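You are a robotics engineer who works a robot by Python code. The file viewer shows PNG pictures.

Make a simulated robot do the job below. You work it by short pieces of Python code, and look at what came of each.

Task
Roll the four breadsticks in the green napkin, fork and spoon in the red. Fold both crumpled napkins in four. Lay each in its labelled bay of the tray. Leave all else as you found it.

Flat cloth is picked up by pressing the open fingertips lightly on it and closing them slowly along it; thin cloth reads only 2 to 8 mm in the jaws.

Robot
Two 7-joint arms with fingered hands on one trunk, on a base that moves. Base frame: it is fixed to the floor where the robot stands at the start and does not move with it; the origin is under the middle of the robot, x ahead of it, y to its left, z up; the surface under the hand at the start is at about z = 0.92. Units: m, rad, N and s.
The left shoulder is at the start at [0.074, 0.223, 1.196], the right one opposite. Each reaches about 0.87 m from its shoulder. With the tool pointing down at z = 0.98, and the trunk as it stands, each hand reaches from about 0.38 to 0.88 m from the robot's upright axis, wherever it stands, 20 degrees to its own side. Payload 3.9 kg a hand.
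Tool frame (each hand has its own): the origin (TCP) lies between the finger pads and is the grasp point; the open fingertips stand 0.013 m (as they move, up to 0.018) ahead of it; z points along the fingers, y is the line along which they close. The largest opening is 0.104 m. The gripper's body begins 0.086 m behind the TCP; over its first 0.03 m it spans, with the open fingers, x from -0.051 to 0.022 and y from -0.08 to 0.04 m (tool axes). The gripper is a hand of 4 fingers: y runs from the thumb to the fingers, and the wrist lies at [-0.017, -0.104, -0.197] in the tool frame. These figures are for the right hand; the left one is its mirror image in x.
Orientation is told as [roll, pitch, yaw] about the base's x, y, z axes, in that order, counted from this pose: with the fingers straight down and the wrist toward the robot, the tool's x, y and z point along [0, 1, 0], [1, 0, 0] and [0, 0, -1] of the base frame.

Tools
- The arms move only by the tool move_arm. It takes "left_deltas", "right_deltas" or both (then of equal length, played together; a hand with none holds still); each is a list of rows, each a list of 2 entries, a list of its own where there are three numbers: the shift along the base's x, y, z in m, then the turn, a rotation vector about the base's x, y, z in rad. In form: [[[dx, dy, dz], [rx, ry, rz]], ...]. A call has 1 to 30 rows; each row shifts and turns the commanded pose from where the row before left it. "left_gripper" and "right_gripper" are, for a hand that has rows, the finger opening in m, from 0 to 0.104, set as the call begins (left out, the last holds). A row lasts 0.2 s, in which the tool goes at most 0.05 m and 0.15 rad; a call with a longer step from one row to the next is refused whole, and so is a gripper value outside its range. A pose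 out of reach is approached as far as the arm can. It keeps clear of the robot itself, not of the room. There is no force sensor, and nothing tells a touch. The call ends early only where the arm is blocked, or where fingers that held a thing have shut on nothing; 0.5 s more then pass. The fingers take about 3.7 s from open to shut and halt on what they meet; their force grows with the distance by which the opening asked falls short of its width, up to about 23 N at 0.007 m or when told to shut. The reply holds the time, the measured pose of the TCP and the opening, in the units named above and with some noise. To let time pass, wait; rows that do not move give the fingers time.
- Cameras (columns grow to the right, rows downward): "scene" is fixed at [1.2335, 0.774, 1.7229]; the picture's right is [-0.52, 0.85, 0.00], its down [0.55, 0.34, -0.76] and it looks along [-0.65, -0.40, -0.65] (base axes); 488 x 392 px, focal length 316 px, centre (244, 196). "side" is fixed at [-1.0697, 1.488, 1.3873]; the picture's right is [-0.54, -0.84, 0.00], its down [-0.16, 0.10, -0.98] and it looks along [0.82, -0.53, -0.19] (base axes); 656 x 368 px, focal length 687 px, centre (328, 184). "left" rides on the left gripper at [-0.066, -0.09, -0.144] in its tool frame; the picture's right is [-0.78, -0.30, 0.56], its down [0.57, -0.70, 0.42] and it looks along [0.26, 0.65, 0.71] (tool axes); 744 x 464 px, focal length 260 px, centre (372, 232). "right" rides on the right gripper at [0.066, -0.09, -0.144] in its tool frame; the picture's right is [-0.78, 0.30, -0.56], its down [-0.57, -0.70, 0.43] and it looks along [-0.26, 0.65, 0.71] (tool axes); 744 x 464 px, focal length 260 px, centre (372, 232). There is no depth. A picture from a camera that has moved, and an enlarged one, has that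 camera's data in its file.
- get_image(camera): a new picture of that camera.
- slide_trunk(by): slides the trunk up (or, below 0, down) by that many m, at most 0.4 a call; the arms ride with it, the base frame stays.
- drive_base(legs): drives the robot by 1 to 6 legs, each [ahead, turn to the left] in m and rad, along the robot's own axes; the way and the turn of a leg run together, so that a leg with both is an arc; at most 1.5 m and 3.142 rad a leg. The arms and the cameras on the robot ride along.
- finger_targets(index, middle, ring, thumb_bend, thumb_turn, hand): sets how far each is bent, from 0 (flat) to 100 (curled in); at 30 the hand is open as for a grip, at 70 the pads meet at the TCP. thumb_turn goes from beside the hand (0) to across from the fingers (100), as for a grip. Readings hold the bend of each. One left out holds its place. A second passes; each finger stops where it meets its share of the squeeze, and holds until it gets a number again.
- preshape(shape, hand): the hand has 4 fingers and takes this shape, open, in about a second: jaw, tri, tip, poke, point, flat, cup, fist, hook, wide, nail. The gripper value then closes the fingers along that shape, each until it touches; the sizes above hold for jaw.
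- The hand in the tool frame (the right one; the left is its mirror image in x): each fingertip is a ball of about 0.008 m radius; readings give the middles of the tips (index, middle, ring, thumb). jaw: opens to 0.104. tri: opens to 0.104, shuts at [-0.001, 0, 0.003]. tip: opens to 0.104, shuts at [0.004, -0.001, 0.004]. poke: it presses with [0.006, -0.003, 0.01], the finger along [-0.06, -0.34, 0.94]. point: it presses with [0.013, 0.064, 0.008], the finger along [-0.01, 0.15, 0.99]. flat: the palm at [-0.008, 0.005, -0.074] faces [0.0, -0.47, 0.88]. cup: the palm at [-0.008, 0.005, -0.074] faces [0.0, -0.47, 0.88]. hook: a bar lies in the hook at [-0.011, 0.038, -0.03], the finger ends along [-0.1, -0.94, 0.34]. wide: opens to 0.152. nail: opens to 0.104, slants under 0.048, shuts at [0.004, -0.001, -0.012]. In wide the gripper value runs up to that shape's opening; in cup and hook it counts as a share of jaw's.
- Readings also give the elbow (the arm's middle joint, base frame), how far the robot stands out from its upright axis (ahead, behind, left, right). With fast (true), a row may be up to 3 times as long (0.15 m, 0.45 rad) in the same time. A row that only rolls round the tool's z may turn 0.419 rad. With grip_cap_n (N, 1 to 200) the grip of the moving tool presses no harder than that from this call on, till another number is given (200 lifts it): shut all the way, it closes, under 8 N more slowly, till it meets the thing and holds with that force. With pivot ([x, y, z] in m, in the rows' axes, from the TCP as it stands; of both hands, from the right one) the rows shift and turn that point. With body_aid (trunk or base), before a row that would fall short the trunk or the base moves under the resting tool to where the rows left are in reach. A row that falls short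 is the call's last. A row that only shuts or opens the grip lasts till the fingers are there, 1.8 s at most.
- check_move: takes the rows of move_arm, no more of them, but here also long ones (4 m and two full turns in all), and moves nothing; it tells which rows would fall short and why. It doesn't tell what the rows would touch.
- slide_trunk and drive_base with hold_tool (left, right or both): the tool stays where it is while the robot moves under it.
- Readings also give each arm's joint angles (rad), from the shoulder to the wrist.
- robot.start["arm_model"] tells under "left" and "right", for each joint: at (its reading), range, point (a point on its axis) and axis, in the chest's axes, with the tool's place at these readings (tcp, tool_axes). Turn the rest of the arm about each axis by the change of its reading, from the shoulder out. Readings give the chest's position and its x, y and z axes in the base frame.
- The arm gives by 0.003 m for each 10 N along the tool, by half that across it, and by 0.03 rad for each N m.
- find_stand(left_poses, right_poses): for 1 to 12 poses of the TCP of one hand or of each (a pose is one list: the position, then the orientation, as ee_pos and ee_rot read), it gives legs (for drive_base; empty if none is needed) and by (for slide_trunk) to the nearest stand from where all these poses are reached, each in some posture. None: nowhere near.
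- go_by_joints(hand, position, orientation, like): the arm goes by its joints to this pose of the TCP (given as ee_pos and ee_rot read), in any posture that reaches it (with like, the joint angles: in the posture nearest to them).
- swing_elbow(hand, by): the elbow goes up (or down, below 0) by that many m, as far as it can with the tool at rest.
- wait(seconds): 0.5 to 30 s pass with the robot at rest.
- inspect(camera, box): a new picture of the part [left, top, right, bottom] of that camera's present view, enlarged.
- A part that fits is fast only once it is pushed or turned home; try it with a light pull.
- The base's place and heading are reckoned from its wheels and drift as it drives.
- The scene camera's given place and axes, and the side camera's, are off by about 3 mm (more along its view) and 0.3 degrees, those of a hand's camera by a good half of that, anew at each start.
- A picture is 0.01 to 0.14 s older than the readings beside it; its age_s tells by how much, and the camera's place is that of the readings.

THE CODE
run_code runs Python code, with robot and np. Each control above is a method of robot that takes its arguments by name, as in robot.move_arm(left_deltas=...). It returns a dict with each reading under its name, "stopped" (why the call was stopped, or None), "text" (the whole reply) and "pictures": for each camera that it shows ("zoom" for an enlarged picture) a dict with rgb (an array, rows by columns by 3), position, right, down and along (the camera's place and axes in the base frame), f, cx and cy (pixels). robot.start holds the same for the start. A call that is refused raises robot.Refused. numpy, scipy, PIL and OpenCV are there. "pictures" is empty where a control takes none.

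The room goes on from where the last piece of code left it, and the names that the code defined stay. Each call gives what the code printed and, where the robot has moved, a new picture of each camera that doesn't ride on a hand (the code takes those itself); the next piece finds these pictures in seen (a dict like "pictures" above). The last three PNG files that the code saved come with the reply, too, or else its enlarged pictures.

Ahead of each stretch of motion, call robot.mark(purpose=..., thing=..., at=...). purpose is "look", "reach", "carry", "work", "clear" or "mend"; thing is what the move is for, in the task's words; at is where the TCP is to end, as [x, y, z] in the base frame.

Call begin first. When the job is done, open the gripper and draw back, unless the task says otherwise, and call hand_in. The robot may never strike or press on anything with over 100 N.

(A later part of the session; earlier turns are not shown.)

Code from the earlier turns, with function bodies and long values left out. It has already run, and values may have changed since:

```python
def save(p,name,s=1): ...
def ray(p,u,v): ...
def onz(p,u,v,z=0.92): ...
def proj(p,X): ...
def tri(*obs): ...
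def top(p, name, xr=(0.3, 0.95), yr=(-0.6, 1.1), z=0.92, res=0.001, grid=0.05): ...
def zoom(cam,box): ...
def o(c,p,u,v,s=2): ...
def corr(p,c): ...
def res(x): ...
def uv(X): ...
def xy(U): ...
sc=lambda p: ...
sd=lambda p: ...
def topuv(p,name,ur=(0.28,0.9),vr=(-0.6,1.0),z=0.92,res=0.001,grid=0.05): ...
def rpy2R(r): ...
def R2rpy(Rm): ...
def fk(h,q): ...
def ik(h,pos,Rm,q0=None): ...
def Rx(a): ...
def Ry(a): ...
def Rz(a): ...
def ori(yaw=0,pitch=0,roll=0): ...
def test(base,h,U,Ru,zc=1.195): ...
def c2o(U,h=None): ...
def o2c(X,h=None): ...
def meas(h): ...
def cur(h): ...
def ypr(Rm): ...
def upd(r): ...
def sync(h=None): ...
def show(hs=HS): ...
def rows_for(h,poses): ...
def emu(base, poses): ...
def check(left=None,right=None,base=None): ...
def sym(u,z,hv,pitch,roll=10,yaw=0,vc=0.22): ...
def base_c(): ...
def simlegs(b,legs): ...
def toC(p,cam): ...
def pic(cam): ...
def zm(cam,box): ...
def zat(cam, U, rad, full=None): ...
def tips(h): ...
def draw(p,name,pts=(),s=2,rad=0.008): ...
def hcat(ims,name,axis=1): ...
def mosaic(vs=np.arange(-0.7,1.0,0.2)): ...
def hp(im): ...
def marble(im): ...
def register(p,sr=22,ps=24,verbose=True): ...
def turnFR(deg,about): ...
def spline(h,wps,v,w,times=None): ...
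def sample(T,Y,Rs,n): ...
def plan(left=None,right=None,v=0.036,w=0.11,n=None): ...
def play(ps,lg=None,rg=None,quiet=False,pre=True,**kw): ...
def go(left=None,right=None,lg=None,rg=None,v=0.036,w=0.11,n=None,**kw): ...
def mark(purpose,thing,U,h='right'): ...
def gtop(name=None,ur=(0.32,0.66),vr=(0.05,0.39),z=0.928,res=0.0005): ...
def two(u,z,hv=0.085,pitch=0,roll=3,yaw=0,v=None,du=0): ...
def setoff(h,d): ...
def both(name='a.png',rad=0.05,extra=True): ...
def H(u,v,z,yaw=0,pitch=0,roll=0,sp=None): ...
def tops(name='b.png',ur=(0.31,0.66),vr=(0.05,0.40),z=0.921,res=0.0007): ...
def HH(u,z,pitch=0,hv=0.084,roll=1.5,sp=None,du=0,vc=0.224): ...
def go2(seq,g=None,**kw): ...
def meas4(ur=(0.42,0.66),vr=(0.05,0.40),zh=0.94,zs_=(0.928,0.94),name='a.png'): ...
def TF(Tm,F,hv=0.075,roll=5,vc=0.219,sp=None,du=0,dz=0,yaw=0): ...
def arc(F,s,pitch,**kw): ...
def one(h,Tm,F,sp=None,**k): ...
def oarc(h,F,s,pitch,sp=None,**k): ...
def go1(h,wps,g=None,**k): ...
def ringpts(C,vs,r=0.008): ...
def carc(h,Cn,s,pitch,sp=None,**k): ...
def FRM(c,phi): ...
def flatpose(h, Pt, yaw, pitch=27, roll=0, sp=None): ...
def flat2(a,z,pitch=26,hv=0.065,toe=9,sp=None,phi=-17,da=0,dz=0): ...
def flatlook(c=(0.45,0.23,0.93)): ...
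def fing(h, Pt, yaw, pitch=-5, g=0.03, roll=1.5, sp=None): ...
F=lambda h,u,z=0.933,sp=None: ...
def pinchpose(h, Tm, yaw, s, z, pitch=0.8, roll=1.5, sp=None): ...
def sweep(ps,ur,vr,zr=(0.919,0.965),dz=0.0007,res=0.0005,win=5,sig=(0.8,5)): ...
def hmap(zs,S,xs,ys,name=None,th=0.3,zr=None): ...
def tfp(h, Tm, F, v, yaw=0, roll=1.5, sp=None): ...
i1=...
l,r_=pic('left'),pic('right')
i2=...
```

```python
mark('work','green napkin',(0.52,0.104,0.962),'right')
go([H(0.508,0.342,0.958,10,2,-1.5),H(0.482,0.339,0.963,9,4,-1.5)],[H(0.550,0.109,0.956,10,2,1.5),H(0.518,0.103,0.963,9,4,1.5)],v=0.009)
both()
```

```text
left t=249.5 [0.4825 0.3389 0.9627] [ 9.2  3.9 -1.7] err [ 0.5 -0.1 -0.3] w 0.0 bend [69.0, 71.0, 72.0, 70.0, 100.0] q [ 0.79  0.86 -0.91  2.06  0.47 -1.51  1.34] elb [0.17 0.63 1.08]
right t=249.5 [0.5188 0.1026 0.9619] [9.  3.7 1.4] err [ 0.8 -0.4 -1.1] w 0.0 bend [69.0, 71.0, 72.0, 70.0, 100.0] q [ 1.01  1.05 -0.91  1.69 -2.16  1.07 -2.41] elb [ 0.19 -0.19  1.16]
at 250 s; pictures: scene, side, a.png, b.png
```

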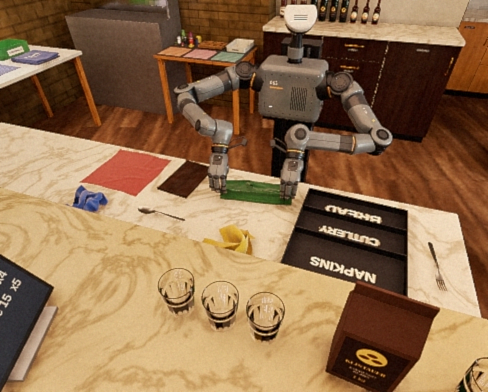

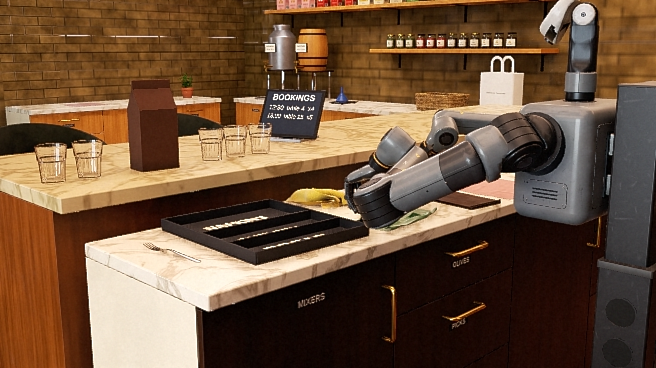

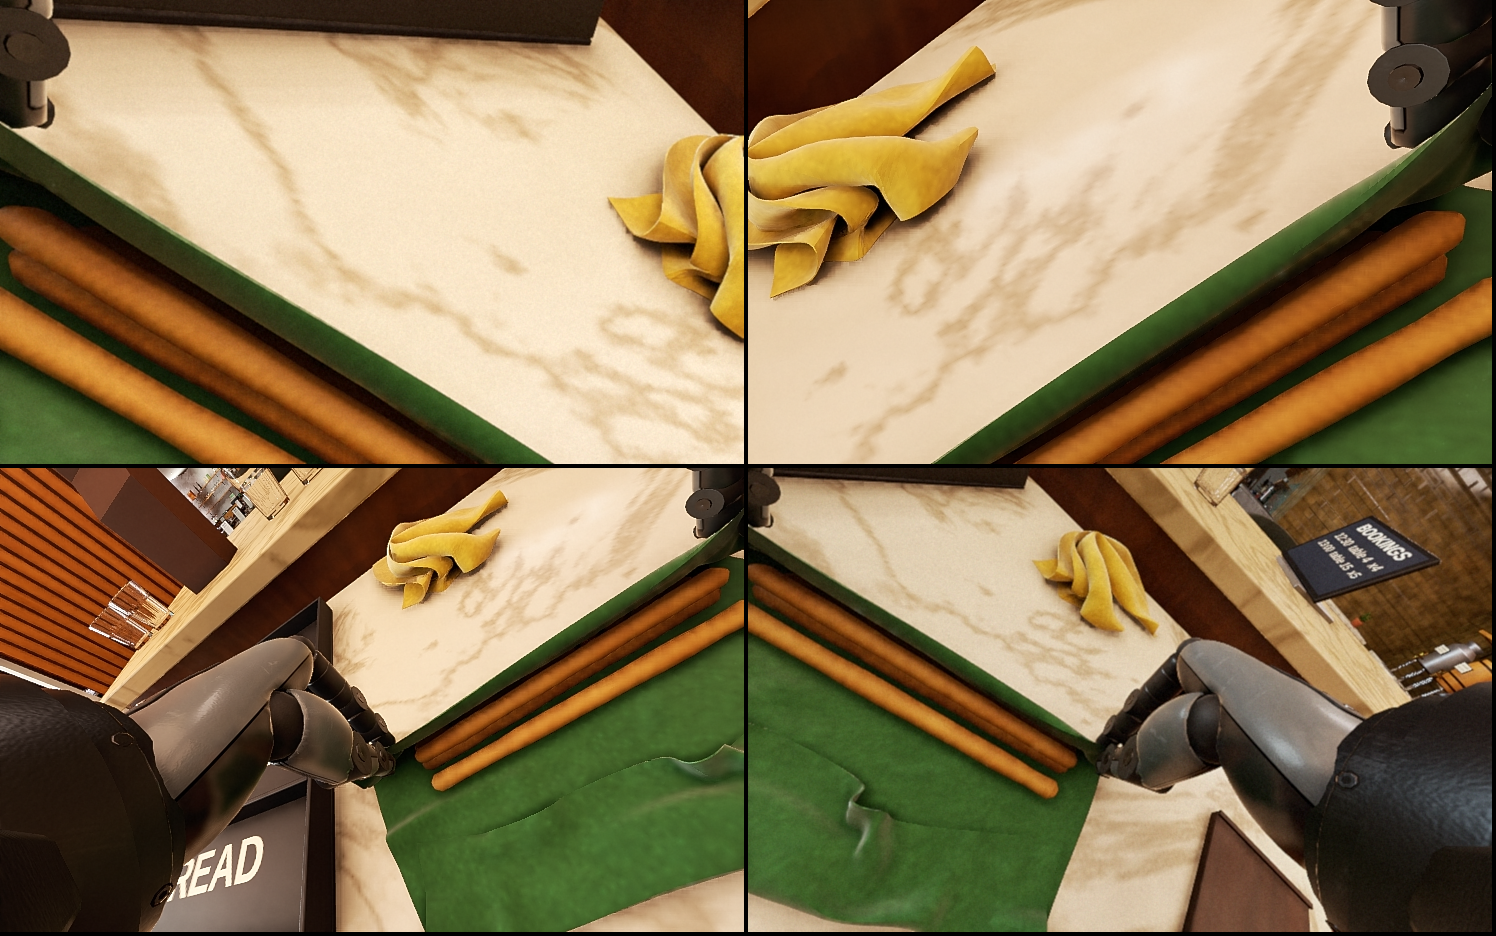

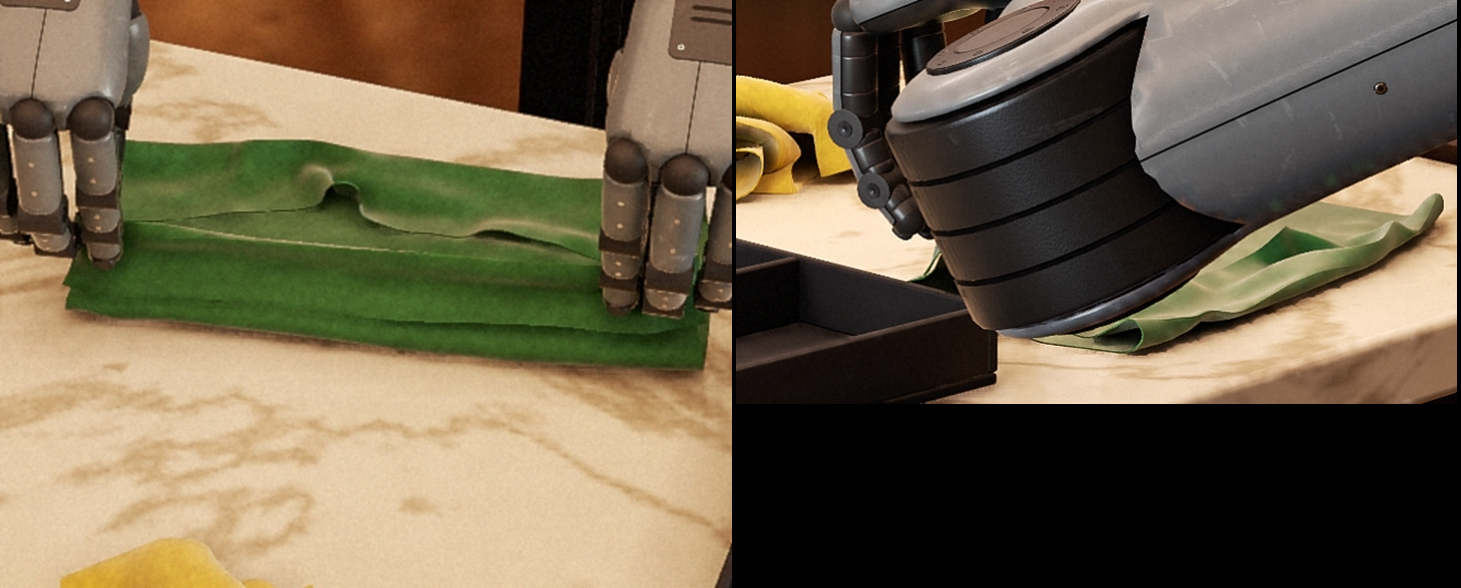

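```python
mark('work','green napkin',(0.48,0.098,0.946),'right')
go([H(0.464,0.336,0.958,8,6,-1.5),H(0.449,0.334,0.946,8,8,-1.5)],[H(0.497,0.100,0.958,8,6,1.5),H(0.480,0.098,0.946,8,8,1.5)],v=0.009)
both()
meas4(ur=(0.36,0.54),vr=(0.07,0.39),zh=0.93,zs_=(0.927,0.945),name='c.png')
```

```text
left t=251.6 [0.4487 0.3335 0.9458] [ 7.9  7.9 -1.4] err [-0.3 -0.5 -0.2] w 0.0 bend [69.0, 71.0, 72.0, 70.0, 100.0] q [ 0.7   0.89 -0.97  2.18  0.31 -1.51  1.4 ] elb [0.15 0.64 1.07]
right t=251.6 [0.4808 0.0978 0.9451] [8.  7.7 1.7] err [ 0.8 -0.2 -0.9] w 0.0 bend [69.0, 71.0, 72.0, 70.0, 100.0] q [ 0.92  1.16 -0.9   1.9  -2.29  1.03 -2.23] elb [ 0.16 -0.22  1.16]
at 252 s; pictures: scene, side, a.png, b.png, c.png
```

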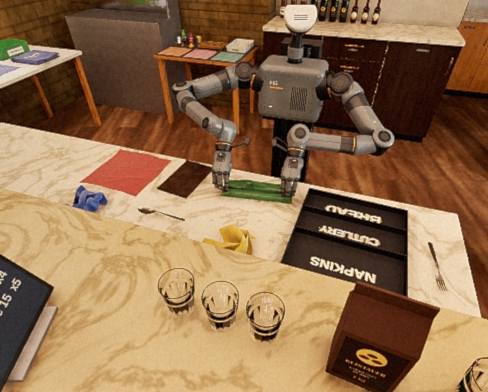

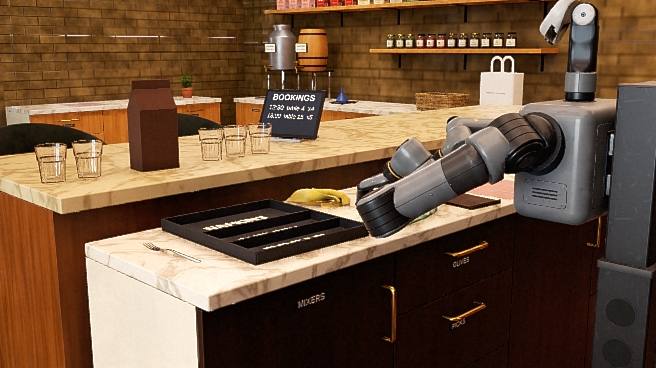

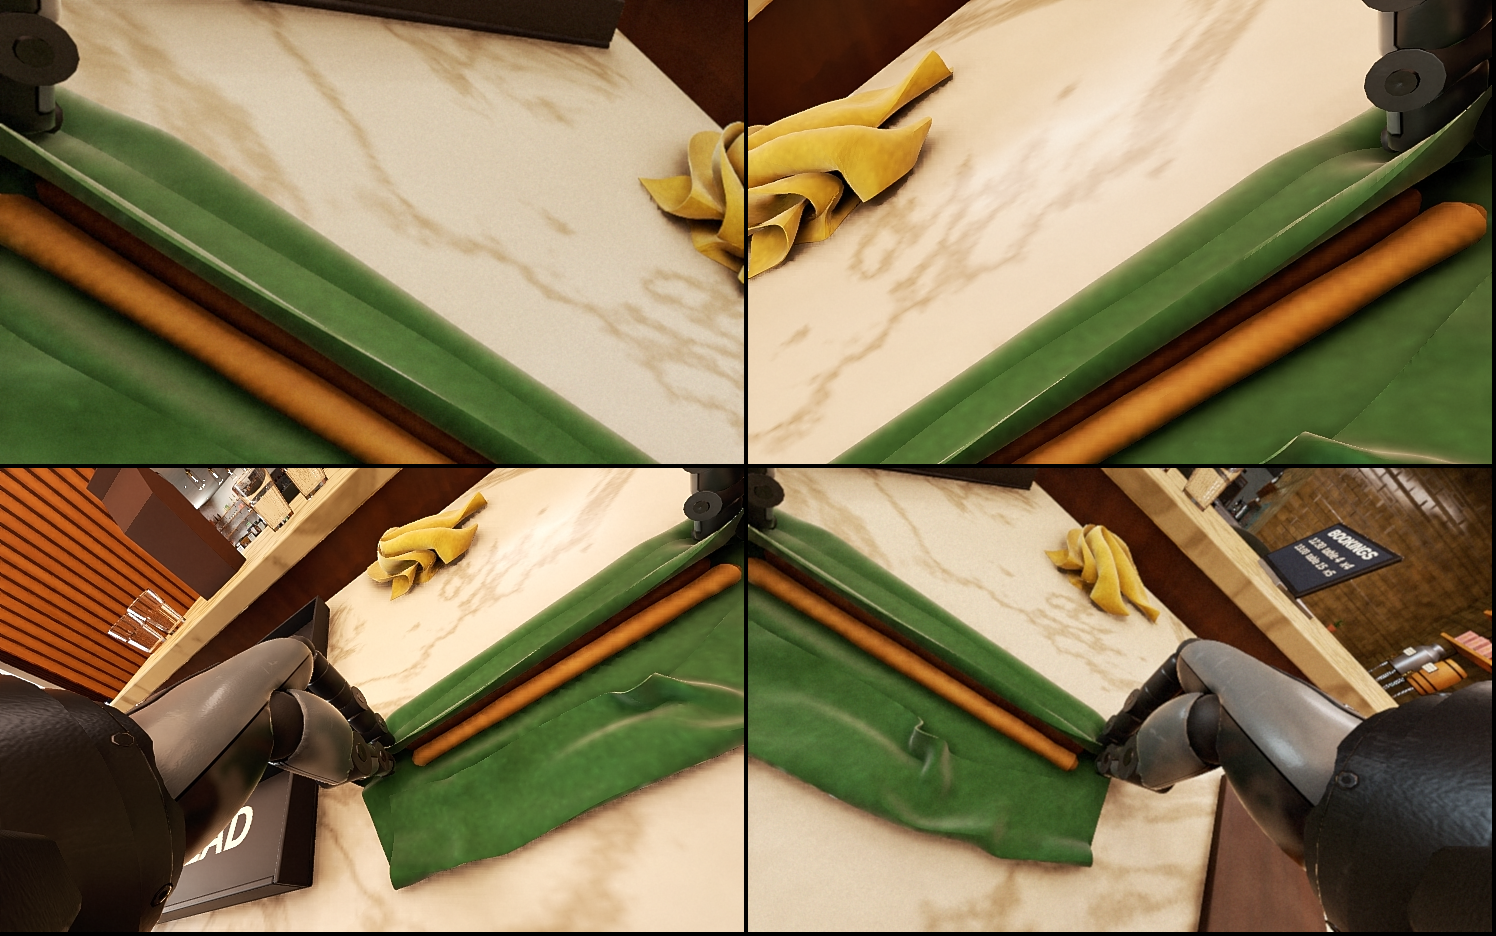

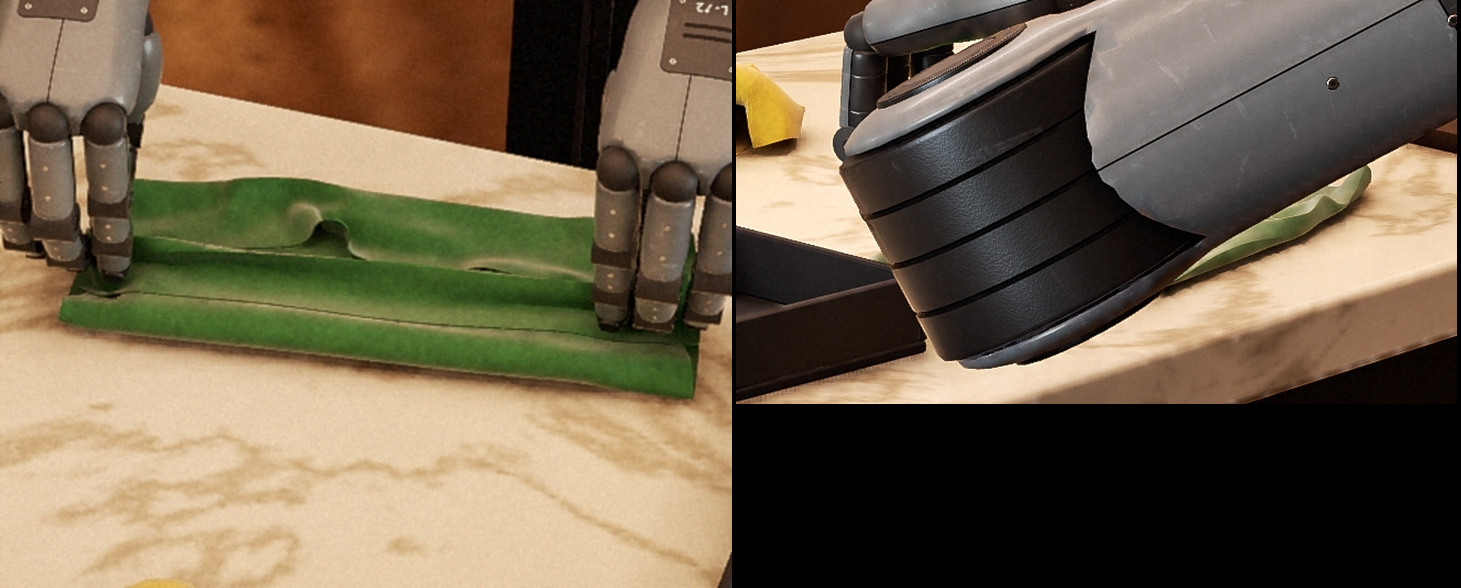

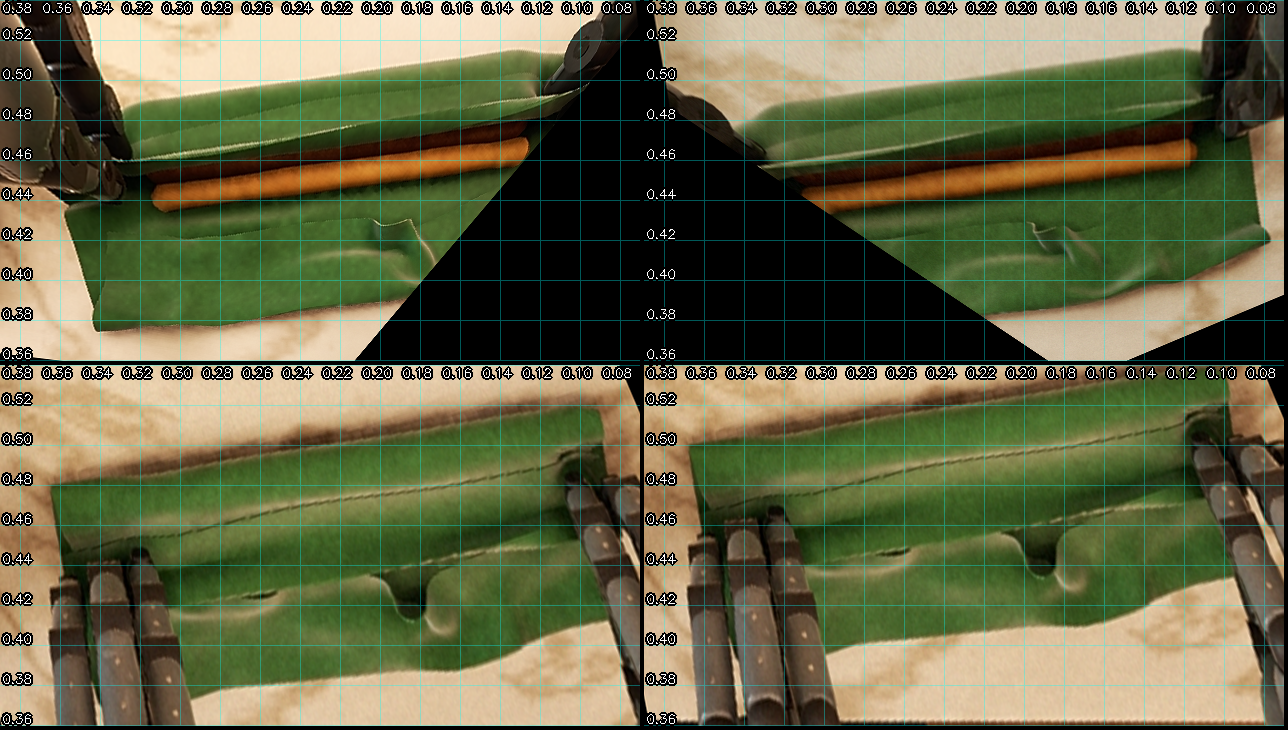

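```python
go([H(0.444,0.3335,0.9415,8,20,-1.5)],[H(0.472,0.097,0.9415,8,20,1.5)],n=3)
mark('clear','green napkin',(0.41,0.125,0.975),'right')
go2([(H(0.439,0.333,0.946,8,20,-1.5),H(0.467,0.0965,0.946,8,20,1.5))],g=0.018,n=2,quiet=True)
go2([(H(0.428,0.332,0.968,8,12,-1.5),H(0.455,0.097,0.968,8,12,1.5)),(H(0.385,0.305,0.975,6,0,-1.5),H(0.412,0.125,0.975,10,0,1.5))],g=0.026,v=0.022)
both()
meas4(ur=(0.35,0.53),vr=(0.07,0.39),zh=0.93,zs_=(0.925,0.94),name='c.png')
```

```text
left t=252.7 [0.4444 0.3336 0.9415] [ 7.7 20.1 -1.4] err [ 0.4  0.1 -0. ] w 0.0 bend [69.0, 71.0, 72.0, 70.0, 100.0] q [ 0.63  0.93 -1.08  2.22 -0.02 -1.44  1.52] elb [0.13 0.65 1.06]
right t=252.7 [0.473  0.0973 0.941 ] [ 8.1 20.   1.5] err [ 1.   0.3 -0.5] w 0.0 bend [69.0, 71.0, 72.0, 70.0, 100.0] q [ 0.8   1.21 -0.88  2.07 -2.62  0.95 -2.01] elb [ 0.13 -0.23  1.15]
left t=254.9 [0.385  0.3056 0.9745] [ 5.9  0.2 -1.2] err [ 0.   0.6 -0.5] w 0.0274 bend [61.0, 60.0, 60.0, 60.0, 100.0] q [ 0.73  0.86 -0.91  2.35  0.49 -1.73  1.41] elb [0.16 0.63 1.07]
right t=254.9 [0.4129 0.1251 0.9743] [10.3 -0.1  1.6] err [ 0.9  0.1 -0.7] w 0.0258 bend [60.0, 60.0, 60.0, 60.0, 100.0] q [ 0.98  1.18 -0.88  2.04 -2.13  1.23 -2.22] elb [ 0.16 -0.22  1.17]
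at 255 s; pictures: scene, side, a.png, b.png, c.png
```

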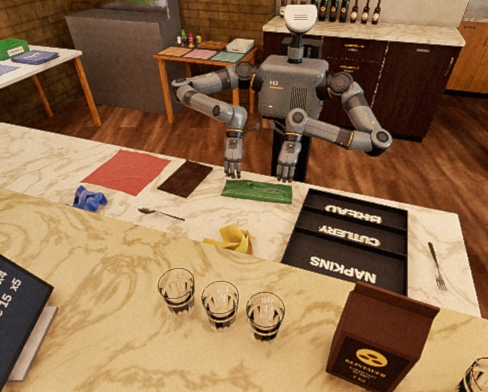

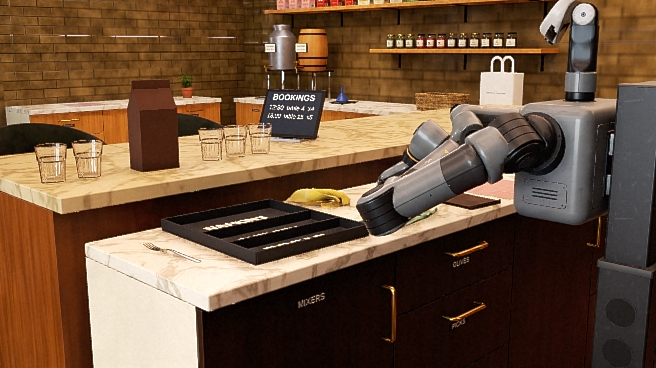

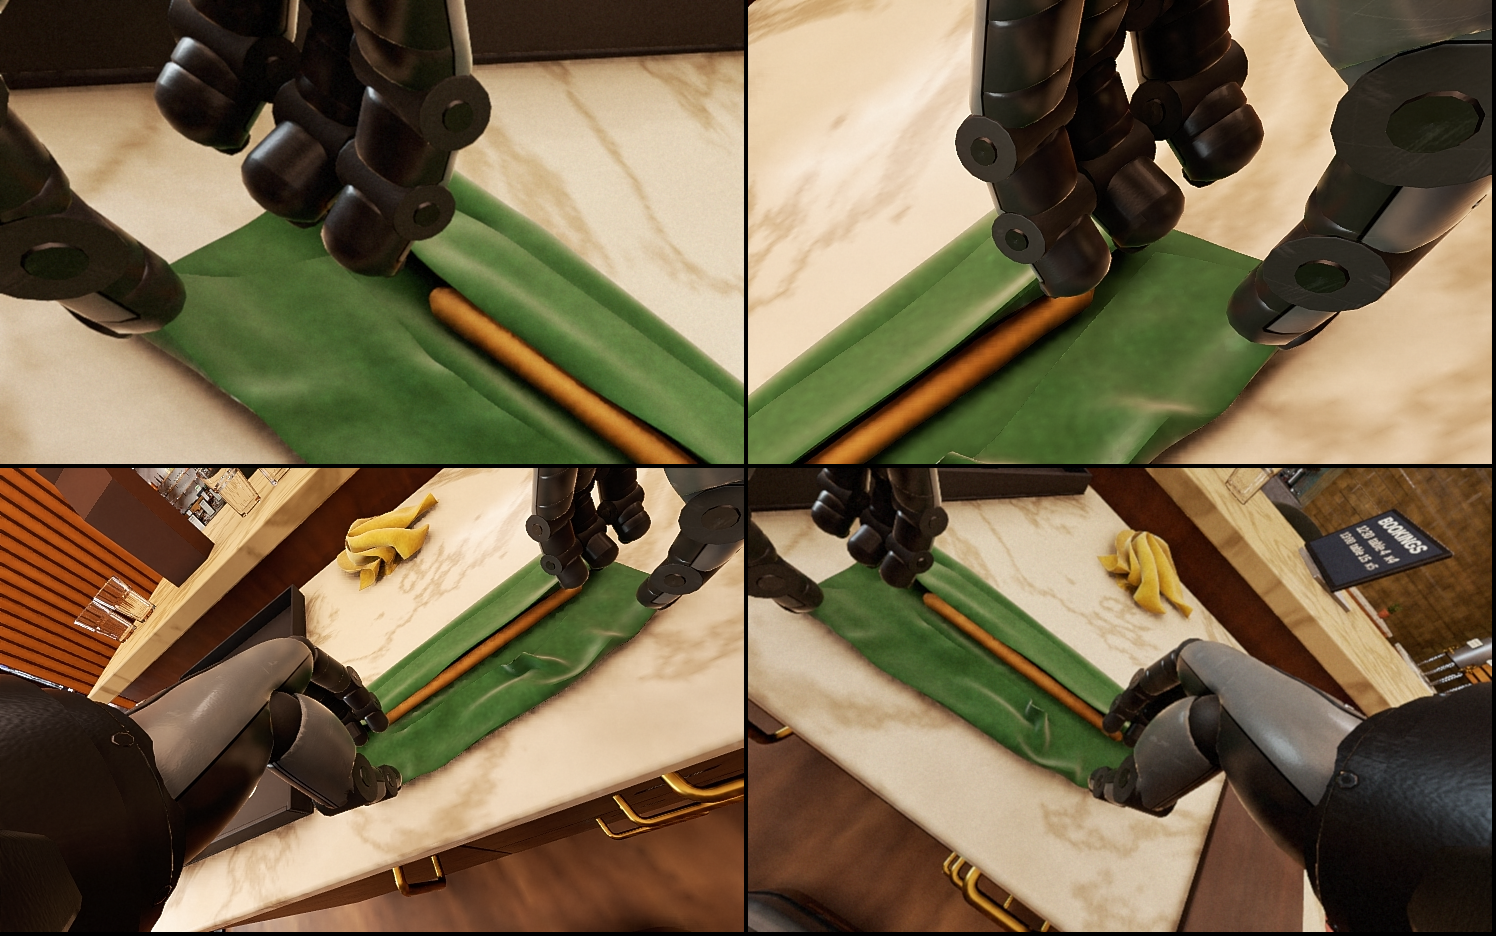

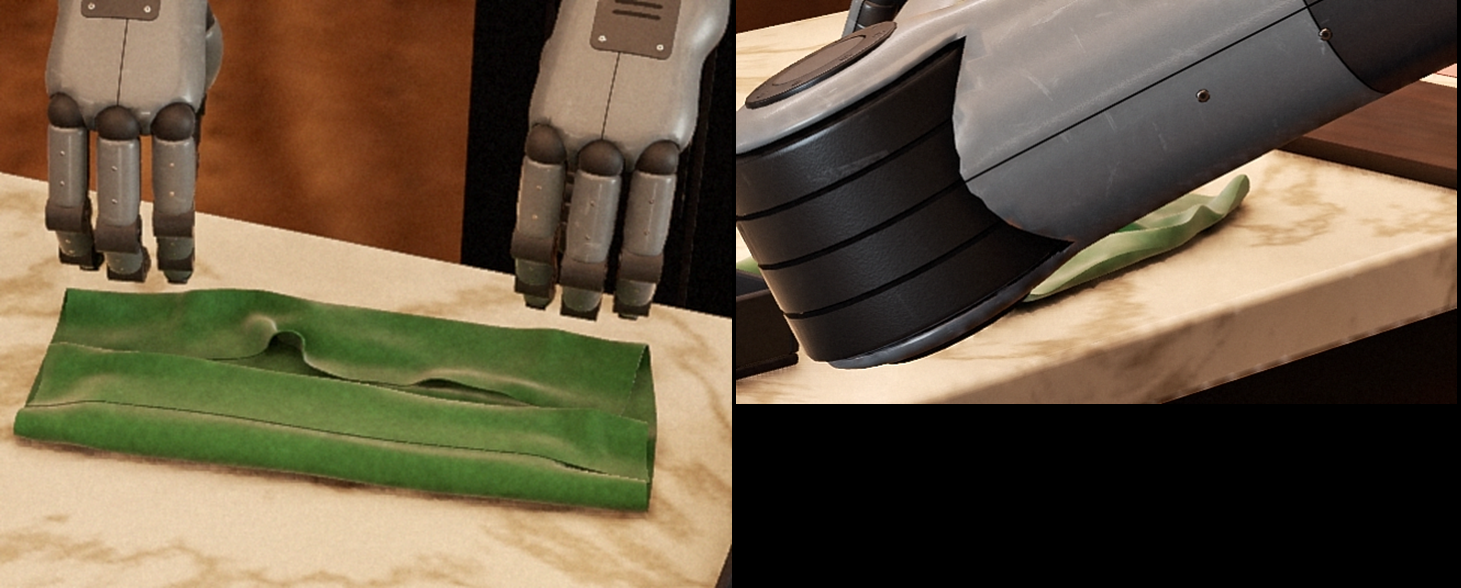

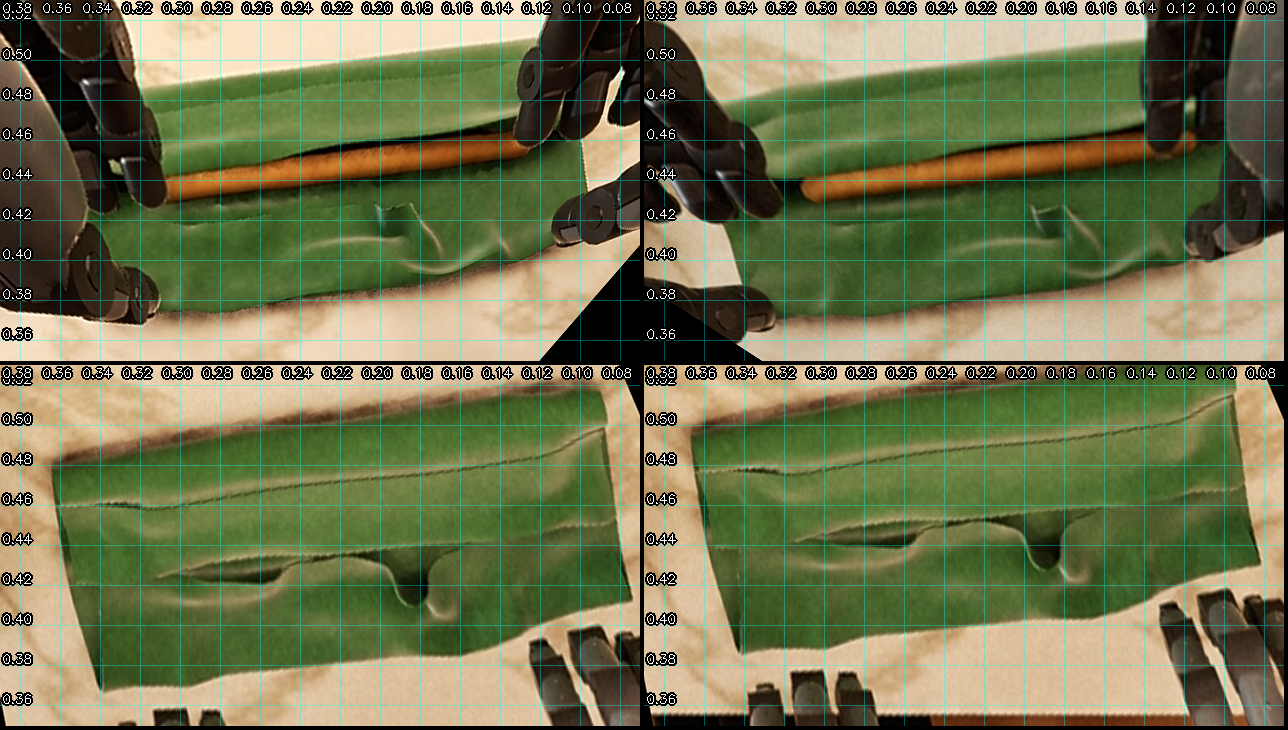

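```python
mark('reach','green napkin',(0.404,0.122,0.936),'right')
pl,g=tfp('left',(0.356,0.931),(0.390,0.934),0.312,4,1.5,0.4)
pr,g=tfp('right',(0.387,0.931),(0.421,0.934),0.122,14,1.5,0.4)
up=lambda p,dz,sp=None:((p[0][0],p[0][1],p[0][2]+dz),p[1])+((sp,) if sp else ())
go2([(up(pl,0.016),up(pr,0.016)),(pl,pr)],g=g,v=0.02)
print(np.round(tips('left'),4));print(np.round(tips('right'),4))
both(rad=0.035)
```

```text
left t=255.8 [0.3731 0.3118 0.9355] [ 4.   6.1 -1.4] err [ 0.5 -0.2 -0.5] w 0.0175 bend [68.0, 65.0, 63.0, 63.0, 100.0] q [ 0.61  0.92 -1.03  2.39  0.24 -1.59  1.45] elb [0.13 0.65 1.06]
right t=255.8 [0.4043 0.1217 0.9348] [13.9  5.7  1.4] err [ 0.7 -0.3 -1.2] w 0.0165 bend [65.0, 63.0, 63.0, 64.0, 100.0] q [ 0.87  1.23 -0.92  2.13 -2.31  1.06 -2.18] elb [ 0.14 -0.23  1.16]
[[0.3875 0.3045 0.9341]
 [0.3873 0.324  0.9336]
 [0.3875 0.3438 0.9367]
 [0.3632 0.3098 0.9333]]
[[0.4171 0.1336 0.9328]
 [0.4236 0.115  0.9315]
 [0.4281 0.0963 0.9339]
 [0.3913 0.1184 0.9311]]
at 256 s; pictures: scene, side, a.png, b.png
```

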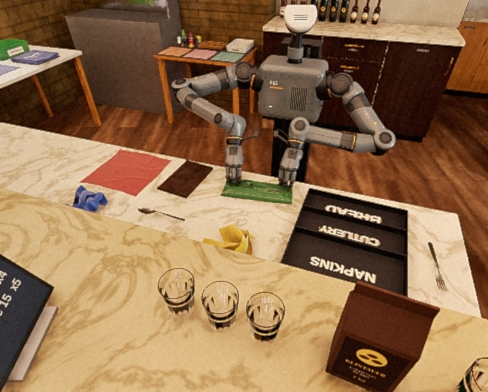

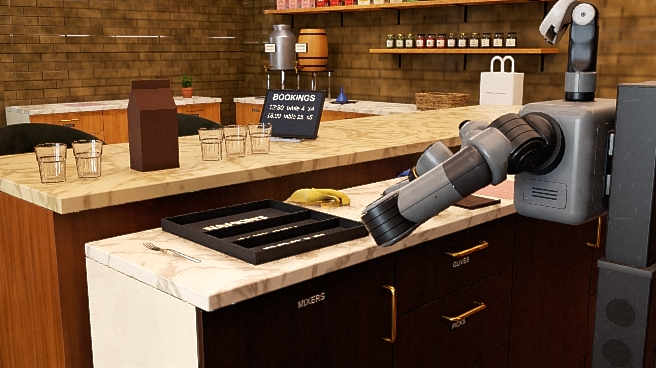

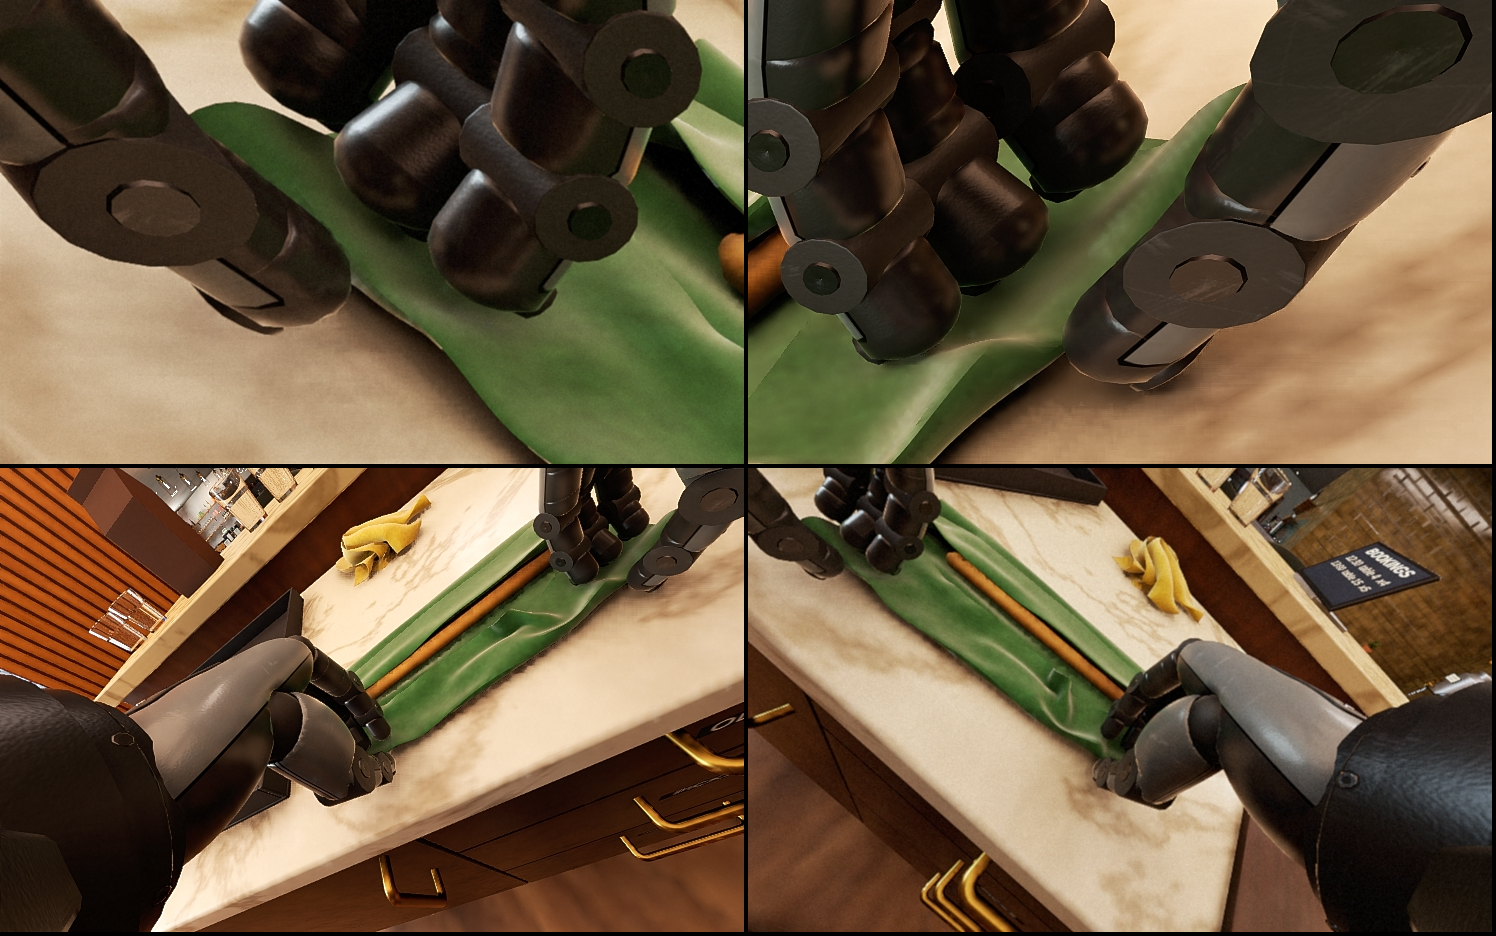

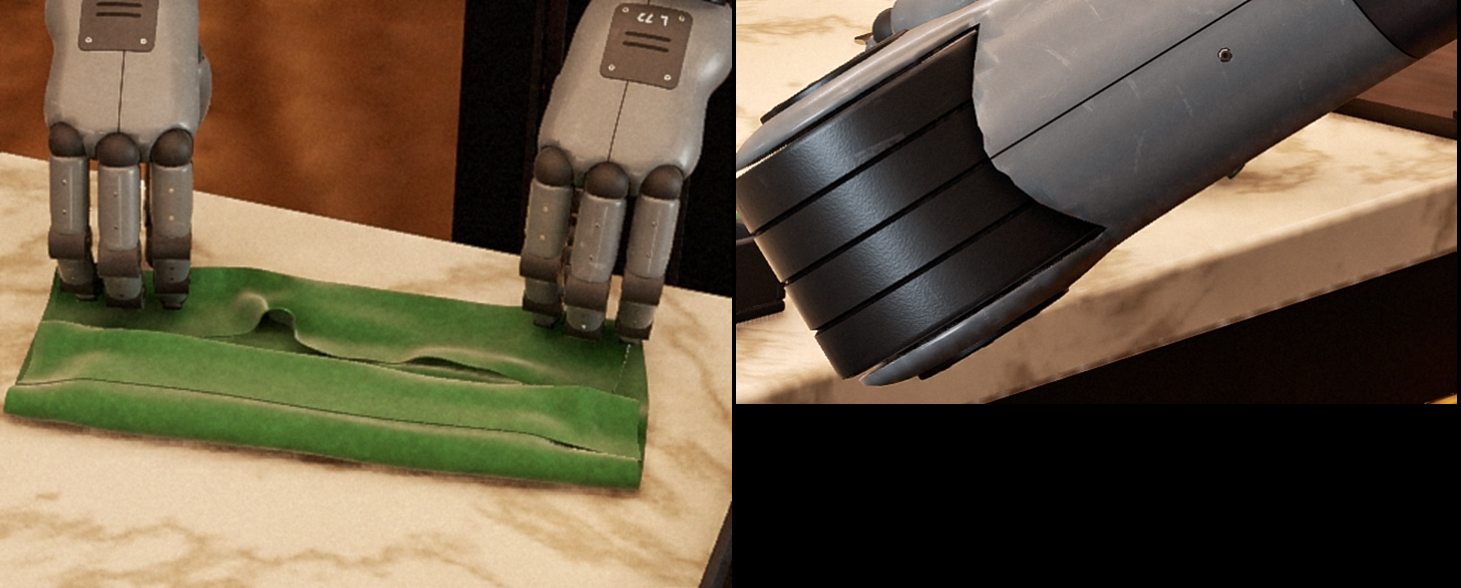

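```python
go2([(H(0.3726,0.312,0.9298,4,5,-1.5),H(0.4036,0.122,0.9340,14,5,1.5))],n=2)
go2([(H(0.378,0.3124,0.9298,4,4,-1.5),H(0.409,0.1233,0.9338,14,4,1.5))],g=0.0,n=4,grip_cap_n=20)
both(rad=0.035,extra=False)
```

```text
left t=256.6 [0.3726 0.312  0.9308] [ 4.1  5.3 -1.7] err [0. 0. 1.] w 0.016 bend [63.0, 63.0, 63.0, 64.0, 100.0] q [ 0.6   0.92 -1.03  2.38  0.24 -1.58  1.44] elb [0.13 0.65 1.05]
right t=256.6 [0.4043 0.1213 0.934 ] [13.8  5.   1.6] err [ 0.7 -0.7 -0. ] w 0.0188 bend [63.0, 64.0, 63.0, 63.0, 100.0] q [ 0.87  1.22 -0.92  2.11 -2.29  1.06 -2.19] elb [ 0.14 -0.23  1.16]
left t=257.9 [0.3779 0.3121 0.9313] [ 4.1  4.2 -1.5] err [-0.1 -0.3  1.5] w 0.0 bend [70.0, 71.0, 72.0, 70.0, 100.0] q [ 0.62  0.91 -1.02  2.36  0.28 -1.58  1.43] elb [0.13 0.65 1.05]
right t=257.9 [0.4088 0.1232 0.9344] [13.8  3.7  1.5] err [-0.2 -0.1  0.6] w 0.0 bend [70.0, 71.0, 72.0, 70.0, 100.0] q [ 0.89  1.2  -0.92  2.08 -2.26  1.08 -2.22] elb [ 0.15 -0.22  1.16]
at 258 s; pictures: scene, side, a.png
```

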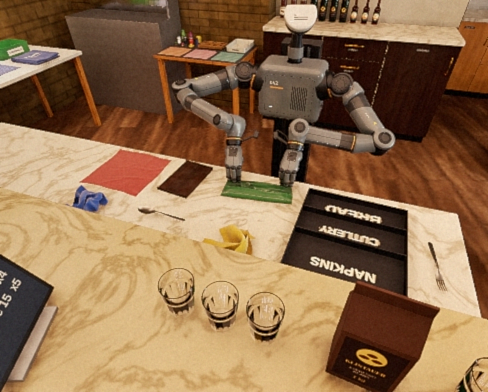

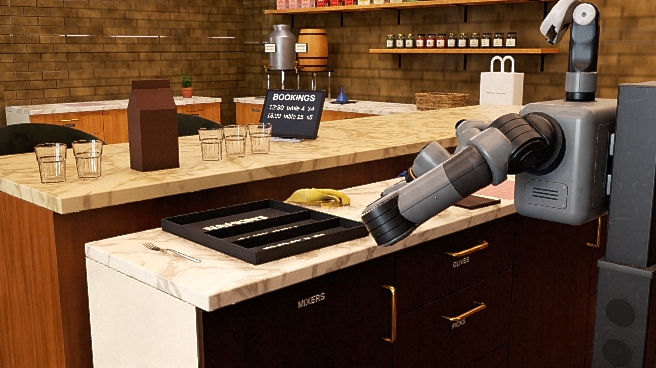

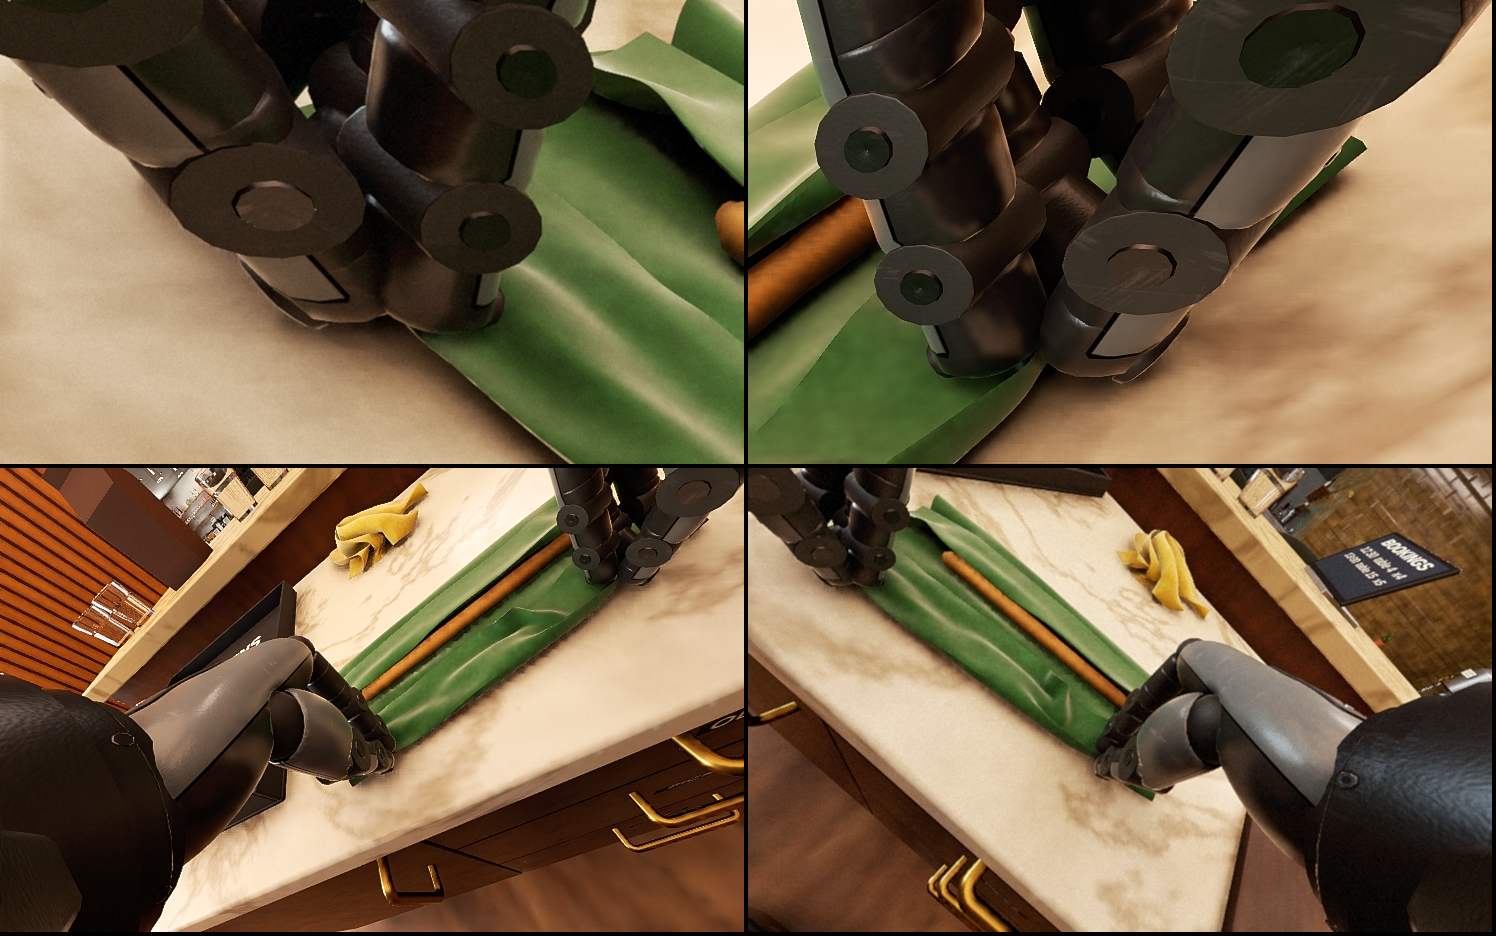

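```python
mark('mend','green napkin',(0.405,0.14,0.975),'right')
go2([(H(0.379,0.313,0.95,4,3,-1.5),H(0.409,0.124,0.952,14,3,1.5)),(H(0.385,0.315,0.975,0,0,-1.5),H(0.405,0.135,0.975,20,0,1.5))],g=0.02,v=0.022)
l,r_=pic('left'),pic('right')
B=(0.42,0.185,0.93)
a1=zat('left',B,0.03,l);a2=zat('right',B,0.03,r_);a3=zat('scene',B,0.04);a4=zat('side',B,0.03)
hcat([hcat([draw(a1,None,[],1),draw(a2,None,[],1)],None),hcat([draw(a3,None,[],1.2),draw(a4,None,[],1.2)],None)],'a.png',0)
meas4(ur=(0.36,0.52),vr=(0.07,0.39),zh=0.93,zs_=(0.925,0.935),name='b.png')
```

```text
left t=259.4 [0.3846 0.3153 0.9749] [-0.3 -0.2 -1.4] err [-0.4  0.3 -0.1] w 0.0192 bend [63.0, 62.0, 63.0, 64.0, 100.0] q [ 0.7   0.94 -0.88  2.38  0.55 -1.62  1.31] elb [0.15 0.65 1.08]
right t=259.4 [0.4066 0.1354 0.975 ] [20.   0.1  1.5] err [ 1.6  0.4 -0. ] w 0.0192 bend [62.0, 62.0, 63.0, 63.0, 100.0] q [ 0.98  1.2  -0.89  2.04 -2.05  1.12 -2.4 ] elb [ 0.16 -0.22  1.18]
at 259 s; pictures: scene, side, a.png, b.png
```

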